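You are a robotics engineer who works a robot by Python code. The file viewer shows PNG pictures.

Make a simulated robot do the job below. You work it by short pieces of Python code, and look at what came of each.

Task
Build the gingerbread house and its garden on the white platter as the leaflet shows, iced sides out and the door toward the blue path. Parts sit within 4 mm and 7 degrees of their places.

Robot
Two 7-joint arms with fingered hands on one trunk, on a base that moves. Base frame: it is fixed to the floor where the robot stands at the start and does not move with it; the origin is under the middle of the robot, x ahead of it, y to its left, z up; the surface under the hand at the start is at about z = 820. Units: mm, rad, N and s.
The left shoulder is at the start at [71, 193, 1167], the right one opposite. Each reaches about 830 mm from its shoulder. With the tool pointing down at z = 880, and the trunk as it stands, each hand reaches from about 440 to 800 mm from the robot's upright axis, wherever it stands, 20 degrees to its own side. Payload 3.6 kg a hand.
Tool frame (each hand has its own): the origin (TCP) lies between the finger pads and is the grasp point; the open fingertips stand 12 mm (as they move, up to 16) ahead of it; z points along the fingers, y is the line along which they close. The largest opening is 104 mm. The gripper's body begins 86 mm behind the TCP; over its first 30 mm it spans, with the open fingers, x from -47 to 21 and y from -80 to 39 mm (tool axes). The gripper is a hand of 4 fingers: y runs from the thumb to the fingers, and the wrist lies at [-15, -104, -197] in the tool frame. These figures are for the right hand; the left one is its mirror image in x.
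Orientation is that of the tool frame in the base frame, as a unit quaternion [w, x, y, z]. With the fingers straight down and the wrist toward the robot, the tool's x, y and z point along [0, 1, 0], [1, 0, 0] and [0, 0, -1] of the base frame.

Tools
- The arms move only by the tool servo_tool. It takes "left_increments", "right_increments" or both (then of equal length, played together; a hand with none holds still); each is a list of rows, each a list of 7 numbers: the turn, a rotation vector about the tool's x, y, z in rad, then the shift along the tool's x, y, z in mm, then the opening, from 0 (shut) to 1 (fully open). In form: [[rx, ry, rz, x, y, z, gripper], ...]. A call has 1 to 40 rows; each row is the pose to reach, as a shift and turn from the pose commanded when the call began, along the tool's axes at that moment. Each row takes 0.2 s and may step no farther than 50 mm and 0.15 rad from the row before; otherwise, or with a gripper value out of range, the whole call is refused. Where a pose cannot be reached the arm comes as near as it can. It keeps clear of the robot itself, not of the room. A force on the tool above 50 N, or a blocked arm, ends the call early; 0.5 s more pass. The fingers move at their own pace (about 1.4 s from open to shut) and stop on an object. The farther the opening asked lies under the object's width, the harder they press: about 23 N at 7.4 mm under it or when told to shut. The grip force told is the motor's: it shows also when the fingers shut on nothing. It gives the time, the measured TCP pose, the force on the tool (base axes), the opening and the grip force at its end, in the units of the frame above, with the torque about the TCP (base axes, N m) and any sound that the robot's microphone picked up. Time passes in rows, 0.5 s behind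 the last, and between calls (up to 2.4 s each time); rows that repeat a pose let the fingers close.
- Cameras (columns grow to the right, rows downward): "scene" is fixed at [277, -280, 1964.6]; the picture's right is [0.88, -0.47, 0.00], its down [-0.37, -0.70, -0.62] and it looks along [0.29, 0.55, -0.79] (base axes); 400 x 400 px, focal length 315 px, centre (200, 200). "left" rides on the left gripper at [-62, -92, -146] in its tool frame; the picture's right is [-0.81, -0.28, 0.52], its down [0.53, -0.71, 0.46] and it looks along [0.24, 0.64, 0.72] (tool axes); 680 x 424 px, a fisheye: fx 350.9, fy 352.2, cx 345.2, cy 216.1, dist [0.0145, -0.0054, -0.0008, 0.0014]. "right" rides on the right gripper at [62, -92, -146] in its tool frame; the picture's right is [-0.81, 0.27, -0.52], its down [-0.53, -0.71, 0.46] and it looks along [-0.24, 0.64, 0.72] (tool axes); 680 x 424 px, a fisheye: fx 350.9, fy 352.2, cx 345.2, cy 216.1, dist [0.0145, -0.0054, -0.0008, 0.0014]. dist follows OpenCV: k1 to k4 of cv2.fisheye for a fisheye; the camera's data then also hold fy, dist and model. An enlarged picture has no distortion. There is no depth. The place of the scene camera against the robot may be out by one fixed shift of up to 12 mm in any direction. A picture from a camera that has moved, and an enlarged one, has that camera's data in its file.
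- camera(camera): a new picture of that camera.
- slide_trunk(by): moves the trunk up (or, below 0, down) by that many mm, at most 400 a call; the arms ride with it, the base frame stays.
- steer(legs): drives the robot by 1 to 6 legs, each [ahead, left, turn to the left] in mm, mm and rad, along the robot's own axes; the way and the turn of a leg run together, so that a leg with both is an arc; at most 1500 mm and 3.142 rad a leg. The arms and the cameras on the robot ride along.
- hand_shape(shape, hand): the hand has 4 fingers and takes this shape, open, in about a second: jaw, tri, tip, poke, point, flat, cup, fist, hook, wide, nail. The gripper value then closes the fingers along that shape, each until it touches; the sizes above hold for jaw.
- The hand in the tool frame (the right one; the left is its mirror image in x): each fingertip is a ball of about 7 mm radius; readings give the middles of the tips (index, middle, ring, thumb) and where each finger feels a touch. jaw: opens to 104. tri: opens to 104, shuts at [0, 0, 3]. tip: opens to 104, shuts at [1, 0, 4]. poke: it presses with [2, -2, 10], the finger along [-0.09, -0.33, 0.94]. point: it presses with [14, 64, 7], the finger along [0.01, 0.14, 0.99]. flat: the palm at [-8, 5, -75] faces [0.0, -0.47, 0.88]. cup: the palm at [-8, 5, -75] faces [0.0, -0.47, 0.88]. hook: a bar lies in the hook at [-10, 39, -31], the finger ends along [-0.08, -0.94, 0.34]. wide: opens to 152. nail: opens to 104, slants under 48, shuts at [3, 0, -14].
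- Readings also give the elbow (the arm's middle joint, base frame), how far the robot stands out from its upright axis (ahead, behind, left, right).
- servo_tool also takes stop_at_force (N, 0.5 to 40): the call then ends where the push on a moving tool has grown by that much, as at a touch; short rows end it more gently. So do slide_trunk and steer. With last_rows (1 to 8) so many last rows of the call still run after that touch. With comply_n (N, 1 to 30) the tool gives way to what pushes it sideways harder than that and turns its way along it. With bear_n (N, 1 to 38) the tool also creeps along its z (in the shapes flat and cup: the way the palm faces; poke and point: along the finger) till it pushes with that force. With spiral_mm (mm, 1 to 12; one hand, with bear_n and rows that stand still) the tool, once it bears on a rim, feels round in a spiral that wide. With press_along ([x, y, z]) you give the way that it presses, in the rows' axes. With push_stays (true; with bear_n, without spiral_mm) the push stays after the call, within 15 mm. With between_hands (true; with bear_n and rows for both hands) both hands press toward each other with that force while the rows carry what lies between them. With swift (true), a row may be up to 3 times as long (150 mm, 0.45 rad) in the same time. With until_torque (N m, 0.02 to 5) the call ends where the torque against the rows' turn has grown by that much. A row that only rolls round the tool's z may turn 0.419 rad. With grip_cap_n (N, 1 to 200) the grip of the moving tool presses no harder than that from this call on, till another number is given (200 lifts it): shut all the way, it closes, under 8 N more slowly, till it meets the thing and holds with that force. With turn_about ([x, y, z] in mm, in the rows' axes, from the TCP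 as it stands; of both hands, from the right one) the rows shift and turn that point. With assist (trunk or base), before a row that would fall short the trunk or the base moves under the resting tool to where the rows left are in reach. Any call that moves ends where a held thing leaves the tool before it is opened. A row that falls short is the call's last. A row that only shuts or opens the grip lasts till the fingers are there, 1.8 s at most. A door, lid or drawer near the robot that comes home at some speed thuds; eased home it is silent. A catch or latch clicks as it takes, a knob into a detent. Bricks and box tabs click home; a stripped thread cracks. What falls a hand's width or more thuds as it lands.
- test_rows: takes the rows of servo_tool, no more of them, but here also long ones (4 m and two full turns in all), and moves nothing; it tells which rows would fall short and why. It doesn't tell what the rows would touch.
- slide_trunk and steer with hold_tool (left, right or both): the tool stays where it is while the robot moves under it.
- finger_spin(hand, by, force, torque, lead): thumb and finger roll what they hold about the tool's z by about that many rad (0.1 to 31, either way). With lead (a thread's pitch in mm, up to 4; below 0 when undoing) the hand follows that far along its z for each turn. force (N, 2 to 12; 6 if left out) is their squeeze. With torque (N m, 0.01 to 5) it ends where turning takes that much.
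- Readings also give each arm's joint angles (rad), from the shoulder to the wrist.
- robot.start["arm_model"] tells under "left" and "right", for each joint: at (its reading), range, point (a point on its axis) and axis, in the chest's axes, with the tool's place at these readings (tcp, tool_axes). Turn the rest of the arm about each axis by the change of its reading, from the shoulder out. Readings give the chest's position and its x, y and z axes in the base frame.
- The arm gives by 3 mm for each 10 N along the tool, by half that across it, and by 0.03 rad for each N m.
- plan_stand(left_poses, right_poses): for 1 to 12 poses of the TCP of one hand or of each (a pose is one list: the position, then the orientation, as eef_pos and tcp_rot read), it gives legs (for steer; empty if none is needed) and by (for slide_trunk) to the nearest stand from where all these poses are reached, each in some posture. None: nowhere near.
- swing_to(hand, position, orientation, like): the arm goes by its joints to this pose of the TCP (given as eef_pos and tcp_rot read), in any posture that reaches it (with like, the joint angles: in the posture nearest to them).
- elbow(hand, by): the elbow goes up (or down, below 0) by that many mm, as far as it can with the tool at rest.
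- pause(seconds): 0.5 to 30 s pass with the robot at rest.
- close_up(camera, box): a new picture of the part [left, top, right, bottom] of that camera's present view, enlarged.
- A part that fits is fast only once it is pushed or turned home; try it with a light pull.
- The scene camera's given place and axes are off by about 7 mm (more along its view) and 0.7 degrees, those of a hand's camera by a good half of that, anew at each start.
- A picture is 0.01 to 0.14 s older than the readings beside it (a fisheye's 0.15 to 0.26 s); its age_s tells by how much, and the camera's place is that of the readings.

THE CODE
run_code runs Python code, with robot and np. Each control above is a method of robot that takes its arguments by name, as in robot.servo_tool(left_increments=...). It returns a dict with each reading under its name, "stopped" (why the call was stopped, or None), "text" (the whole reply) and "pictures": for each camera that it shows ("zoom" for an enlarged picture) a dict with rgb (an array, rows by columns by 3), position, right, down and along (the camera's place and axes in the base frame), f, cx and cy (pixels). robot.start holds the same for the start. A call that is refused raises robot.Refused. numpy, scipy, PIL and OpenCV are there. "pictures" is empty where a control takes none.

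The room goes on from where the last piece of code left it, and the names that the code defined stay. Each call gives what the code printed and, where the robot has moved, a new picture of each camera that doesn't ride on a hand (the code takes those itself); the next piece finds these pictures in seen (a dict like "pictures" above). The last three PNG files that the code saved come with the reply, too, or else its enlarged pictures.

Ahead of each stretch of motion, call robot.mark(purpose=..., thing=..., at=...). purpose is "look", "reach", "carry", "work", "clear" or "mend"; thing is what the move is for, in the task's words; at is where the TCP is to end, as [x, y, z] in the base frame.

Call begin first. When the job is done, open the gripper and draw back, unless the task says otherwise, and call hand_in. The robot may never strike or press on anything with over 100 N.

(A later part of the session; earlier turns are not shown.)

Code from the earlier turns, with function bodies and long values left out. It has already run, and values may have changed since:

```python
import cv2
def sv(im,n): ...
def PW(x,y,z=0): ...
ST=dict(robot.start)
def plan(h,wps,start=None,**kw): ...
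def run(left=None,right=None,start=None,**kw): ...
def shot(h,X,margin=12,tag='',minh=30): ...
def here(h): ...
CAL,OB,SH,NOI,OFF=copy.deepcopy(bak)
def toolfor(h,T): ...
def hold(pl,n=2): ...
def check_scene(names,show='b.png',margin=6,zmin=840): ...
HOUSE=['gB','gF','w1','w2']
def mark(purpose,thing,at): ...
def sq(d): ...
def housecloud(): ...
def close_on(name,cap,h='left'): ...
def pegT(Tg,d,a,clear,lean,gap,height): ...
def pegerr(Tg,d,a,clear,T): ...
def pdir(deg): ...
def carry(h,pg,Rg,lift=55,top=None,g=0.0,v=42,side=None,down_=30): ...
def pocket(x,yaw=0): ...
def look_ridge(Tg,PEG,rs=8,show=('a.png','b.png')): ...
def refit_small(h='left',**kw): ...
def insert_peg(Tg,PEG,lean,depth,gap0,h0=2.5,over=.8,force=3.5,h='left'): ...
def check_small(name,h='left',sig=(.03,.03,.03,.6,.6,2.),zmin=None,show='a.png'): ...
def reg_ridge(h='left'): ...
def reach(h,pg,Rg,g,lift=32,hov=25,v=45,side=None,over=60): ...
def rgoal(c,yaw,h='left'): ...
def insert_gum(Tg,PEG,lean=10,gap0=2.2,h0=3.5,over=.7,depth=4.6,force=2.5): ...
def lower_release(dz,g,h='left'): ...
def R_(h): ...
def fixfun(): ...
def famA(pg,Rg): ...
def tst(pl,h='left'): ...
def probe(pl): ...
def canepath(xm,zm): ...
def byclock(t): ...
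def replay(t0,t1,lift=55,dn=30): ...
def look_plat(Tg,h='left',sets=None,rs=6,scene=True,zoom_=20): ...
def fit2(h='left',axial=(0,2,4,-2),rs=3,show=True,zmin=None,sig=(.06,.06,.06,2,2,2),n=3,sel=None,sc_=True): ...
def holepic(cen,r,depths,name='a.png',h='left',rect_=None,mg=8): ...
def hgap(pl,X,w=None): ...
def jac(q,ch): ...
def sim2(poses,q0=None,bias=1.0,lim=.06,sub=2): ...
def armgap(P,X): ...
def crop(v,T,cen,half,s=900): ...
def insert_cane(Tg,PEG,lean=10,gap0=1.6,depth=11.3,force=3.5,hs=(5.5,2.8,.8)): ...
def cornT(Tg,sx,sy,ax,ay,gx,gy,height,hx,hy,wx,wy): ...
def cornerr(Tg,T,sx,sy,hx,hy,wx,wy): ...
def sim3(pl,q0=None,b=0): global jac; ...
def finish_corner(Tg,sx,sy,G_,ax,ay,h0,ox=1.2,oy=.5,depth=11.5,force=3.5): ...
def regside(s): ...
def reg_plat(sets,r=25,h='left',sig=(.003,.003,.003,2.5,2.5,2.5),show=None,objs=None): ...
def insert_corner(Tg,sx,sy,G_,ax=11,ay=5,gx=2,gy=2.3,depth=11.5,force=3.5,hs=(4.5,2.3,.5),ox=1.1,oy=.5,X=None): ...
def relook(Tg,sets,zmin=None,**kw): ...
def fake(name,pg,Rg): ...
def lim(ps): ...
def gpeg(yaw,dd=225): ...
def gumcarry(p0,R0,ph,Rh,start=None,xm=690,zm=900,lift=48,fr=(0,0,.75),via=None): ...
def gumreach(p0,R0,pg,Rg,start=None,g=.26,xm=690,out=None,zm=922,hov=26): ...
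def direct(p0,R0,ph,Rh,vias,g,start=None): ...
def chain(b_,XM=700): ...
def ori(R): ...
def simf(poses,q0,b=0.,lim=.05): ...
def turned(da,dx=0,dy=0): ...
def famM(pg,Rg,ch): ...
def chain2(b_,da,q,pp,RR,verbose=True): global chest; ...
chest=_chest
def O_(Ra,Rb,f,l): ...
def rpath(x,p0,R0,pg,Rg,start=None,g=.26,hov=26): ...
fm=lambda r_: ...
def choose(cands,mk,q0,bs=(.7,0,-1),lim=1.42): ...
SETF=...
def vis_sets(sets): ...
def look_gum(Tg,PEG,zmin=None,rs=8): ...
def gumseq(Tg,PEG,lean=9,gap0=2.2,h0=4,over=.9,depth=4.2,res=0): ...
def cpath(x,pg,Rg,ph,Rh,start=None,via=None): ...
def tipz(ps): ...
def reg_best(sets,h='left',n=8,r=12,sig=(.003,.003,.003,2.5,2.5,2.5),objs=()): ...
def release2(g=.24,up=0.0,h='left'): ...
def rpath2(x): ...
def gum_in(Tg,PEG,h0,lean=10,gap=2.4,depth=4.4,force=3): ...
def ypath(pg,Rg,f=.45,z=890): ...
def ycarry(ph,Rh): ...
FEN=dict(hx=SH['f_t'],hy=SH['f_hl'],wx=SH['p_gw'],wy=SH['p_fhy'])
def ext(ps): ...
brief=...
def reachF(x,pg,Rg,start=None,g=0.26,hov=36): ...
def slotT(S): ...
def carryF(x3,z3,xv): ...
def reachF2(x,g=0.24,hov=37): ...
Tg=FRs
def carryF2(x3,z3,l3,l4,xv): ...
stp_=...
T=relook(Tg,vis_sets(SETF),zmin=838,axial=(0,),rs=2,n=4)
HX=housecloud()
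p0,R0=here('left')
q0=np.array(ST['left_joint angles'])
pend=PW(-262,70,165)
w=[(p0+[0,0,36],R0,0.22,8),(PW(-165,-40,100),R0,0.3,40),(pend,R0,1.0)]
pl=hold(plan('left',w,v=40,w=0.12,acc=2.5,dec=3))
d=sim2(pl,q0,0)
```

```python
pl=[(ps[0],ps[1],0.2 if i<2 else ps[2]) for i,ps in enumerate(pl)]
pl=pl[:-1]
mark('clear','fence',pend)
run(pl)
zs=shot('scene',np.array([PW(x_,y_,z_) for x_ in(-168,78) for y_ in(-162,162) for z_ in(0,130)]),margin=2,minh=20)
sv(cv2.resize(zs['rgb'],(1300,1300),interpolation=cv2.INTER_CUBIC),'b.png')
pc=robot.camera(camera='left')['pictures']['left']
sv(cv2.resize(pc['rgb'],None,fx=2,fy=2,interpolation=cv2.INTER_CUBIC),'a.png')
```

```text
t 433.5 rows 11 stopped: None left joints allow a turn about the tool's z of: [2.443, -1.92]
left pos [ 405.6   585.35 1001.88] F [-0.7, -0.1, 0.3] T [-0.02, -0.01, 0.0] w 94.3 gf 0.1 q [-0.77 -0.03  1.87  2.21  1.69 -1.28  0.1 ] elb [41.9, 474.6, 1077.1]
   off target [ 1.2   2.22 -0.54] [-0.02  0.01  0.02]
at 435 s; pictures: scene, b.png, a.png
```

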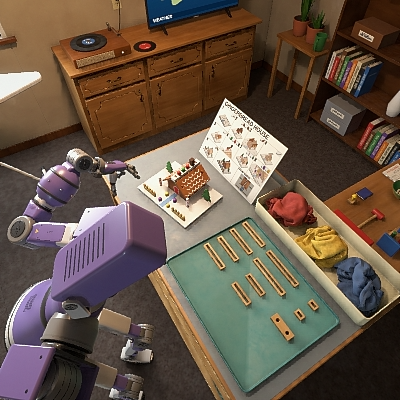

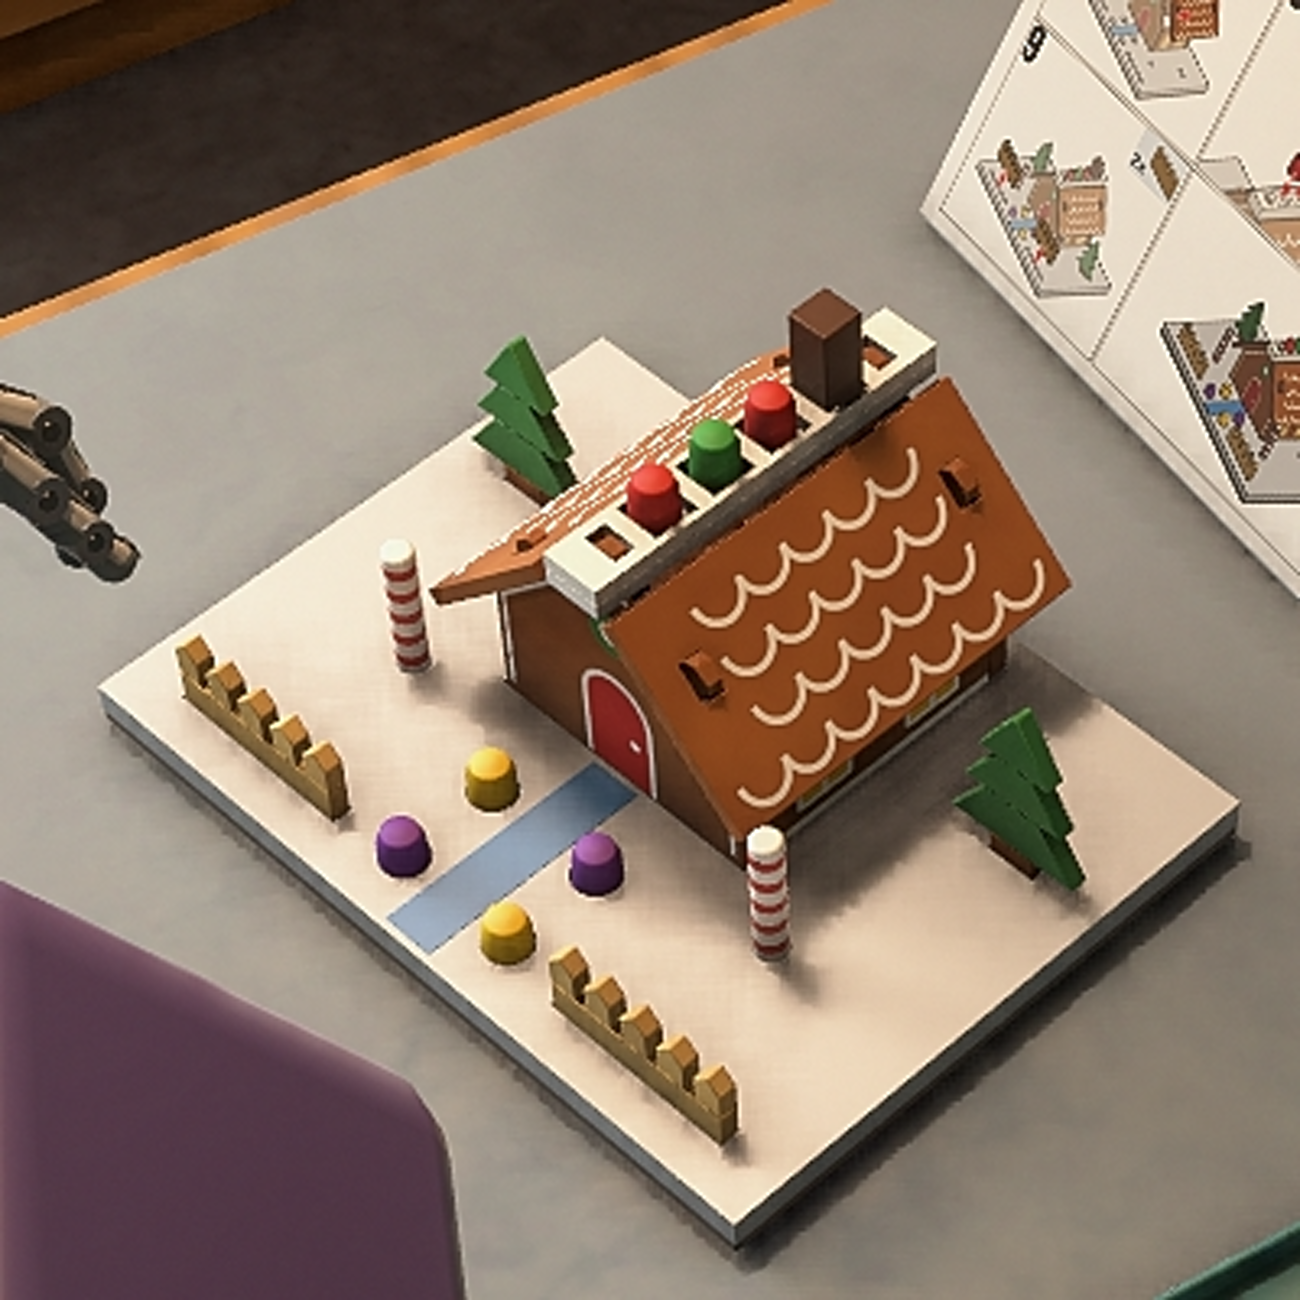

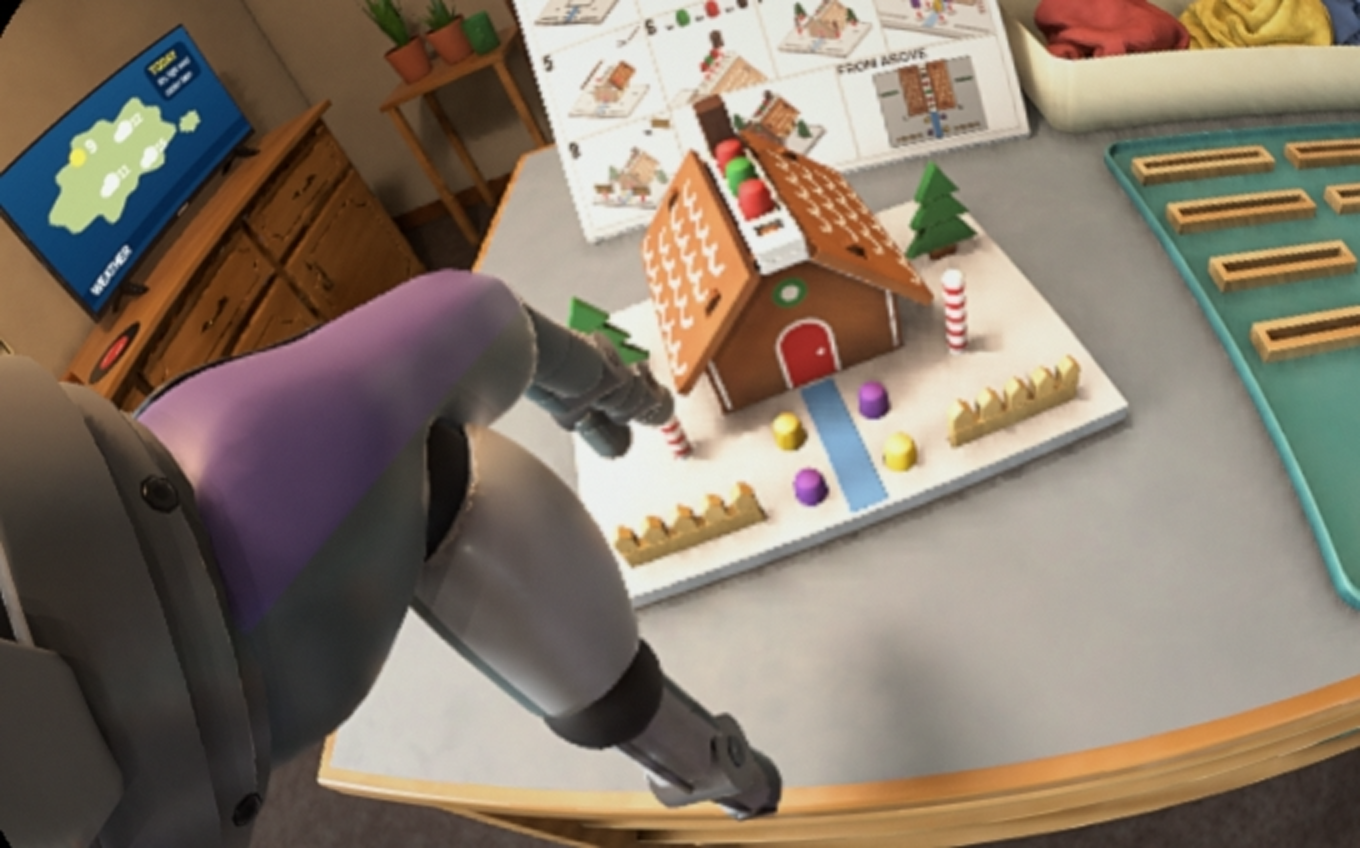

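```python
try:
    check_scene(list(HOUSE),show='c.png')
except Exception as e: print('chk',e)
z1=robot.close_up(camera='scene',box=[195,95,290,205])['pictures']['zoom']
z2=robot.close_up(camera='left',box=[410,5,520,90])['pictures']['zoom']
z3=robot.close_up(camera='scene',box=[165,215,345,395])['pictures']['zoom']
sv(cv2.resize(z1['rgb'],None,fx=1200/z1['rgb'].shape[0],fy=1200/z1['rgb'].shape[0],interpolation=cv2.INTER_CUBIC),'a.png')
def hh_(im,H=760): return cv2.resize(im,(int(im.shape[1]*H/im.shape[0]),H),interpolation=cv2.INTER_CUBIC)
sv(np.hstack([hh_(z2['rgb']),hh_(z3['rgb'])]),'b.png')
print(ST['right_gripper_width'],ST['right_eef_pos'],ST['right_contact_force'])
```

```text
fit gB scene n 16 of 17 med 0.28 inl 0.81 rot [ 0.   -0.05  0.  ] t [ 0.13 -0.32 -0.06] sd [0.17 0.86 0.17] [0.67 0.71 0.48]
fit gF scene n 37 of 37 med 0.27 inl 0.81 rot [-0.   -0.09 -0.  ] t [ 0.18 -0.47 -0.09] sd [0.17 0.66 0.17] [0.45 0.65 0.47]
fit w1 scene n 1 of 1 med 2.21 inl 0.00 rot [-0.   -0.06 -0.  ] t [ 0.05 -0.02  0.  ] sd [0.17 1.13 0.17] [0.99 1.   0.5 ]
fit w2 scene n 25 of 25 med 0.24 inl 1.00 rot [-0.02 -0.21 -0.01] t [ 0.26 -0.97 -0.15] sd [0.17 0.89 0.17] [0.77 0.6  0.48]
fit beam scene n 98 of 98 med 0.19 inl 0.96 rot [ 0.    0.15 -0.04] t [-0.29 -0.89 -0.2 ] sd [0.17 0.44 0.16] [0.4  0.46 0.46]
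fit r1 scene n 289 of 290 med 0.16 inl 0.95 rot [ 0.    0.01 -0.03] t [-0.91 -0.29 -0.12] sd [0.17 0.32 0.15] [0.3  0.39 0.46]
fit r2 scene n 150 of 158 med 0.51 inl 0.78 rot [-0.02 -0.1  -0.01] t [ 0.08 -0.53 -0.11] sd [0.16 0.45 0.17] [0.74 0.5  0.46]
fit chim scene n 17 of 17 med 0.22 inl 1.00 rot [-0.   -0.13 -0.  ] t [-0.15  0.09  0.  ] sd [0.17 0.99 0.17] [0.66 0.74 0.47]
fit red2 scene n 4 of 4 med 0.62 inl 0.75 rot [ 0.   -0.04  0.  ] t [-0.19  0.01 -0.02] sd [0.17 1.14 0.17] [0.83 0.95 0.5 ]
fit green scene n 3 of 4 med 0.48 inl 0.67 rot [ 0.    0.01 -0.  ] t [ 0.04 -0.09 -0.02] sd [0.17 1.13 0.17] [0.86 0.95 0.5 ]
fit red1 scene n 4 of 4 med 1.11 inl 0.50 rot [-0.   -0.05 -0.  ] t [-0.16  0.07 -0.  ] sd [0.17 1.14 0.17] [0.87 0.95 0.5 ]
fit cane1 scene n 14 of 14 med 0.16 inl 0.93 rot [-0.   -0.11 -0.  ] t [-0.01  0.03  0.  ] sd [0.17 0.85 0.17] [0.73 0.75 0.49]
fit cane2 scene n 14 of 14 med 0.32 inl 1.00 rot [ 0.    0.08 -0.  ] t [ 0.05 -0.09 -0.02] sd [0.17 0.86 0.17] [0.69 0.87 0.49]
fit tree1 scene n 38 of 40 med 0.27 inl 0.95 rot [-0.    0.1   0.01] t [0.23 0.06 0.03] sd [0.17 0.7  0.17] [0.64 0.72 0.47]
fit tree2 scene n 49 of 51 med 0.28 inl 0.90 rot [0.01 0.22 0.  ] t [ 0.12 -0.2  -0.02] sd [0.17 0.68 0.17] [0.6  0.59 0.47]
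fit yel2 scene n 2 of 2 med 0.55 inl 1.00 rot [-0.    0.01  0.  ] t [0.02 0.08 0.02] sd [0.17 1.14 0.17] [0.89 0.96 0.5 ]
fit pur1 scene n 2 of 2 med 0.46 inl 1.00 rot [0.   0.05 0.  ] t [ 0.14 -0.04  0.  ] sd [0.17 1.14 0.17] [0.89 0.95 0.5 ]
fit pur2 scene n 2 of 2 med 0.36 inl 1.00 rot [-0.   -0.04  0.  ] t [-0.12  0.05  0.  ] sd [0.17 1.13 0.17] [0.87 0.96 0.5 ]
fit yel1 scene n 2 of 2 med 0.43 inl 1.00 rot [-0.   -0.04  0.  ] t [-0.11  0.06  0.01] sd [0.17 1.13 0.17] [0.87 0.96 0.5 ]
fit fence1 scene n 65 of 65 med 0.28 inl 0.80 rot [ 0.   -0.01 -0.01] t [-0.01 -0.01 -0.01] sd [0.17 0.92 0.17] [0.58 0.56 0.47]
fit fence2 scene n 69 of 69 med 0.39 inl 0.84 rot [ 0.01 -0.16  0.01] t [-0.   -0.49 -0.08] sd [0.17 0.91 0.17] [0.59 0.5  0.48]
30.6 [246.5, -399.6, 999.6] [-0.6, 0.6, 0.0]
at 440 s; pictures: c.png, a.png, b.png
```

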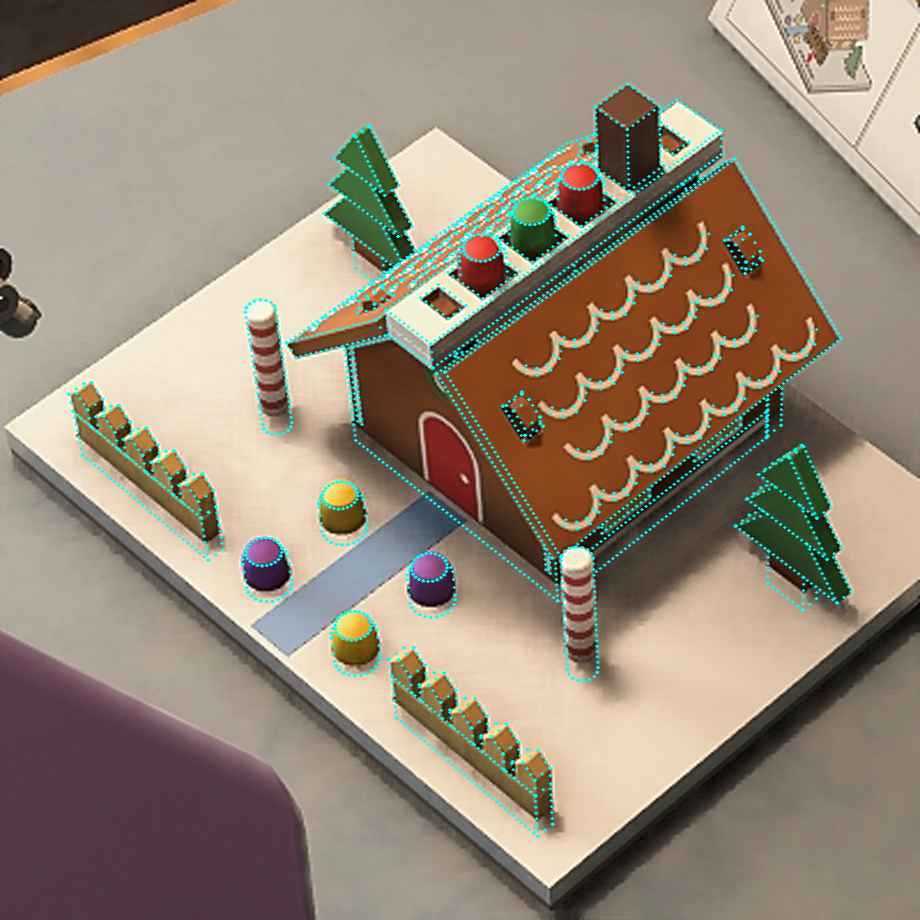

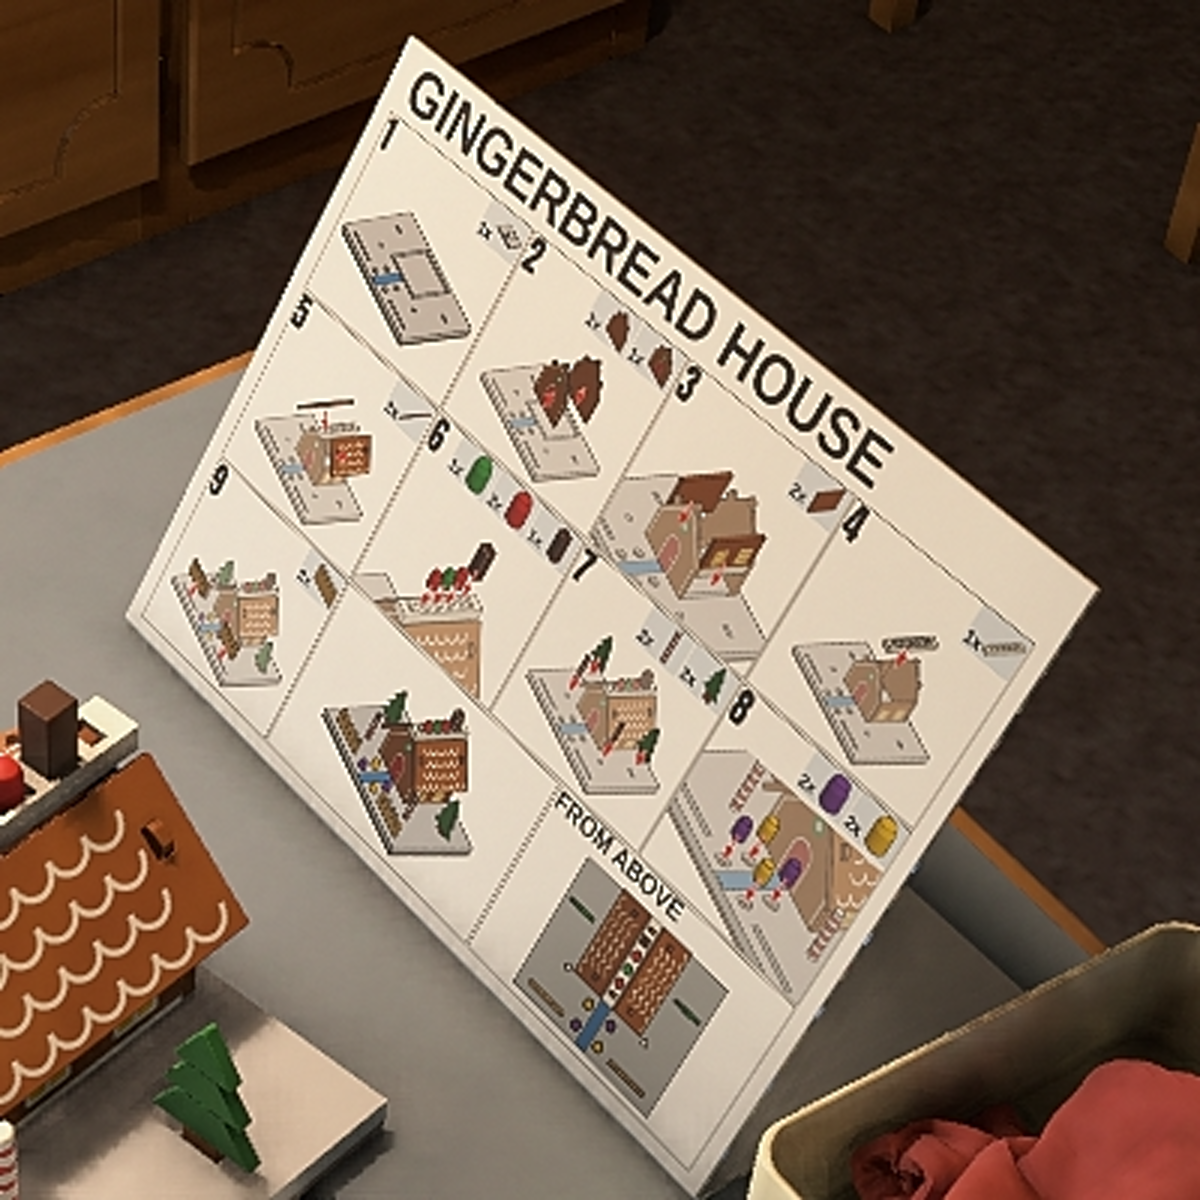

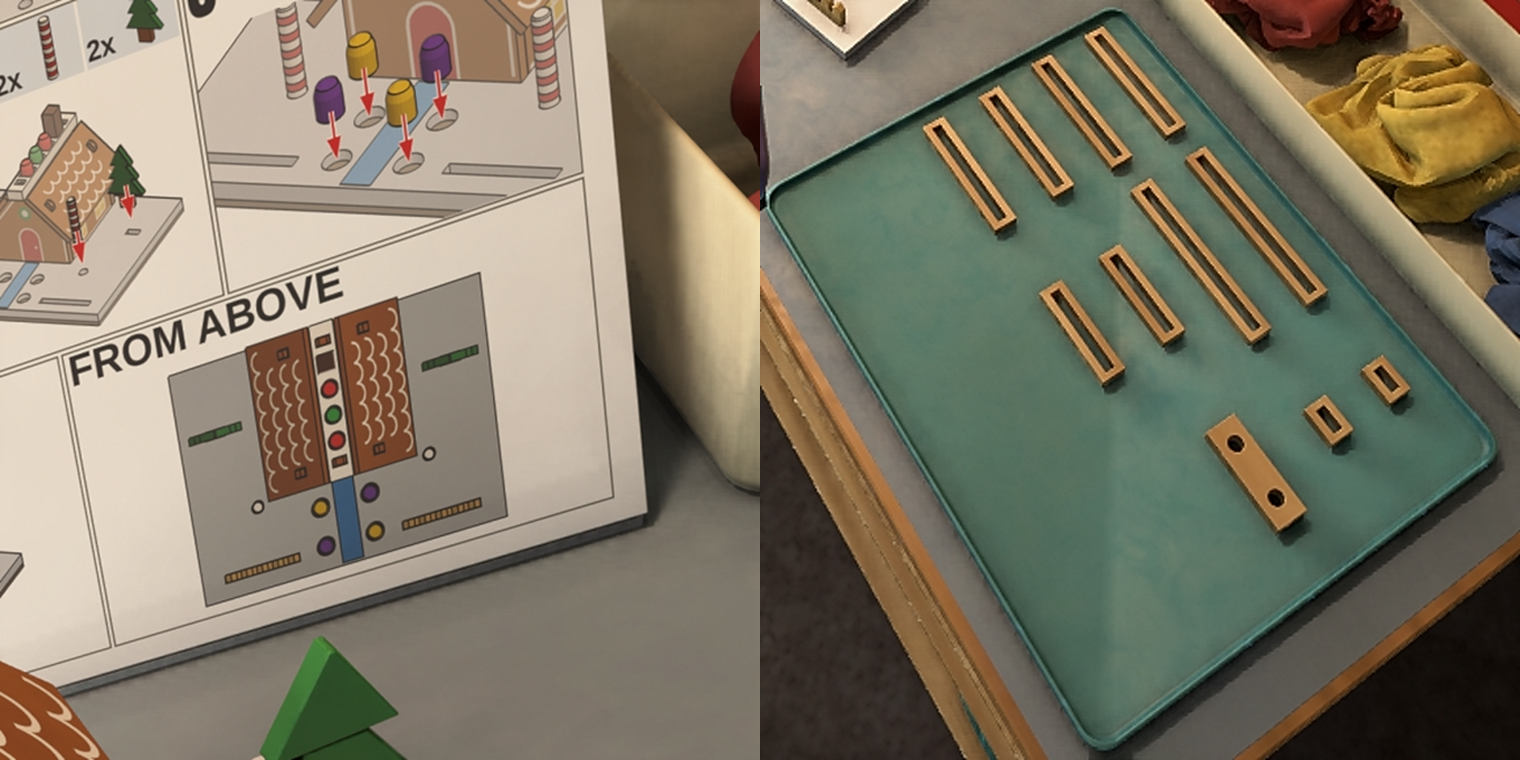

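Request:
hand_in()

```text
Handed in.
```

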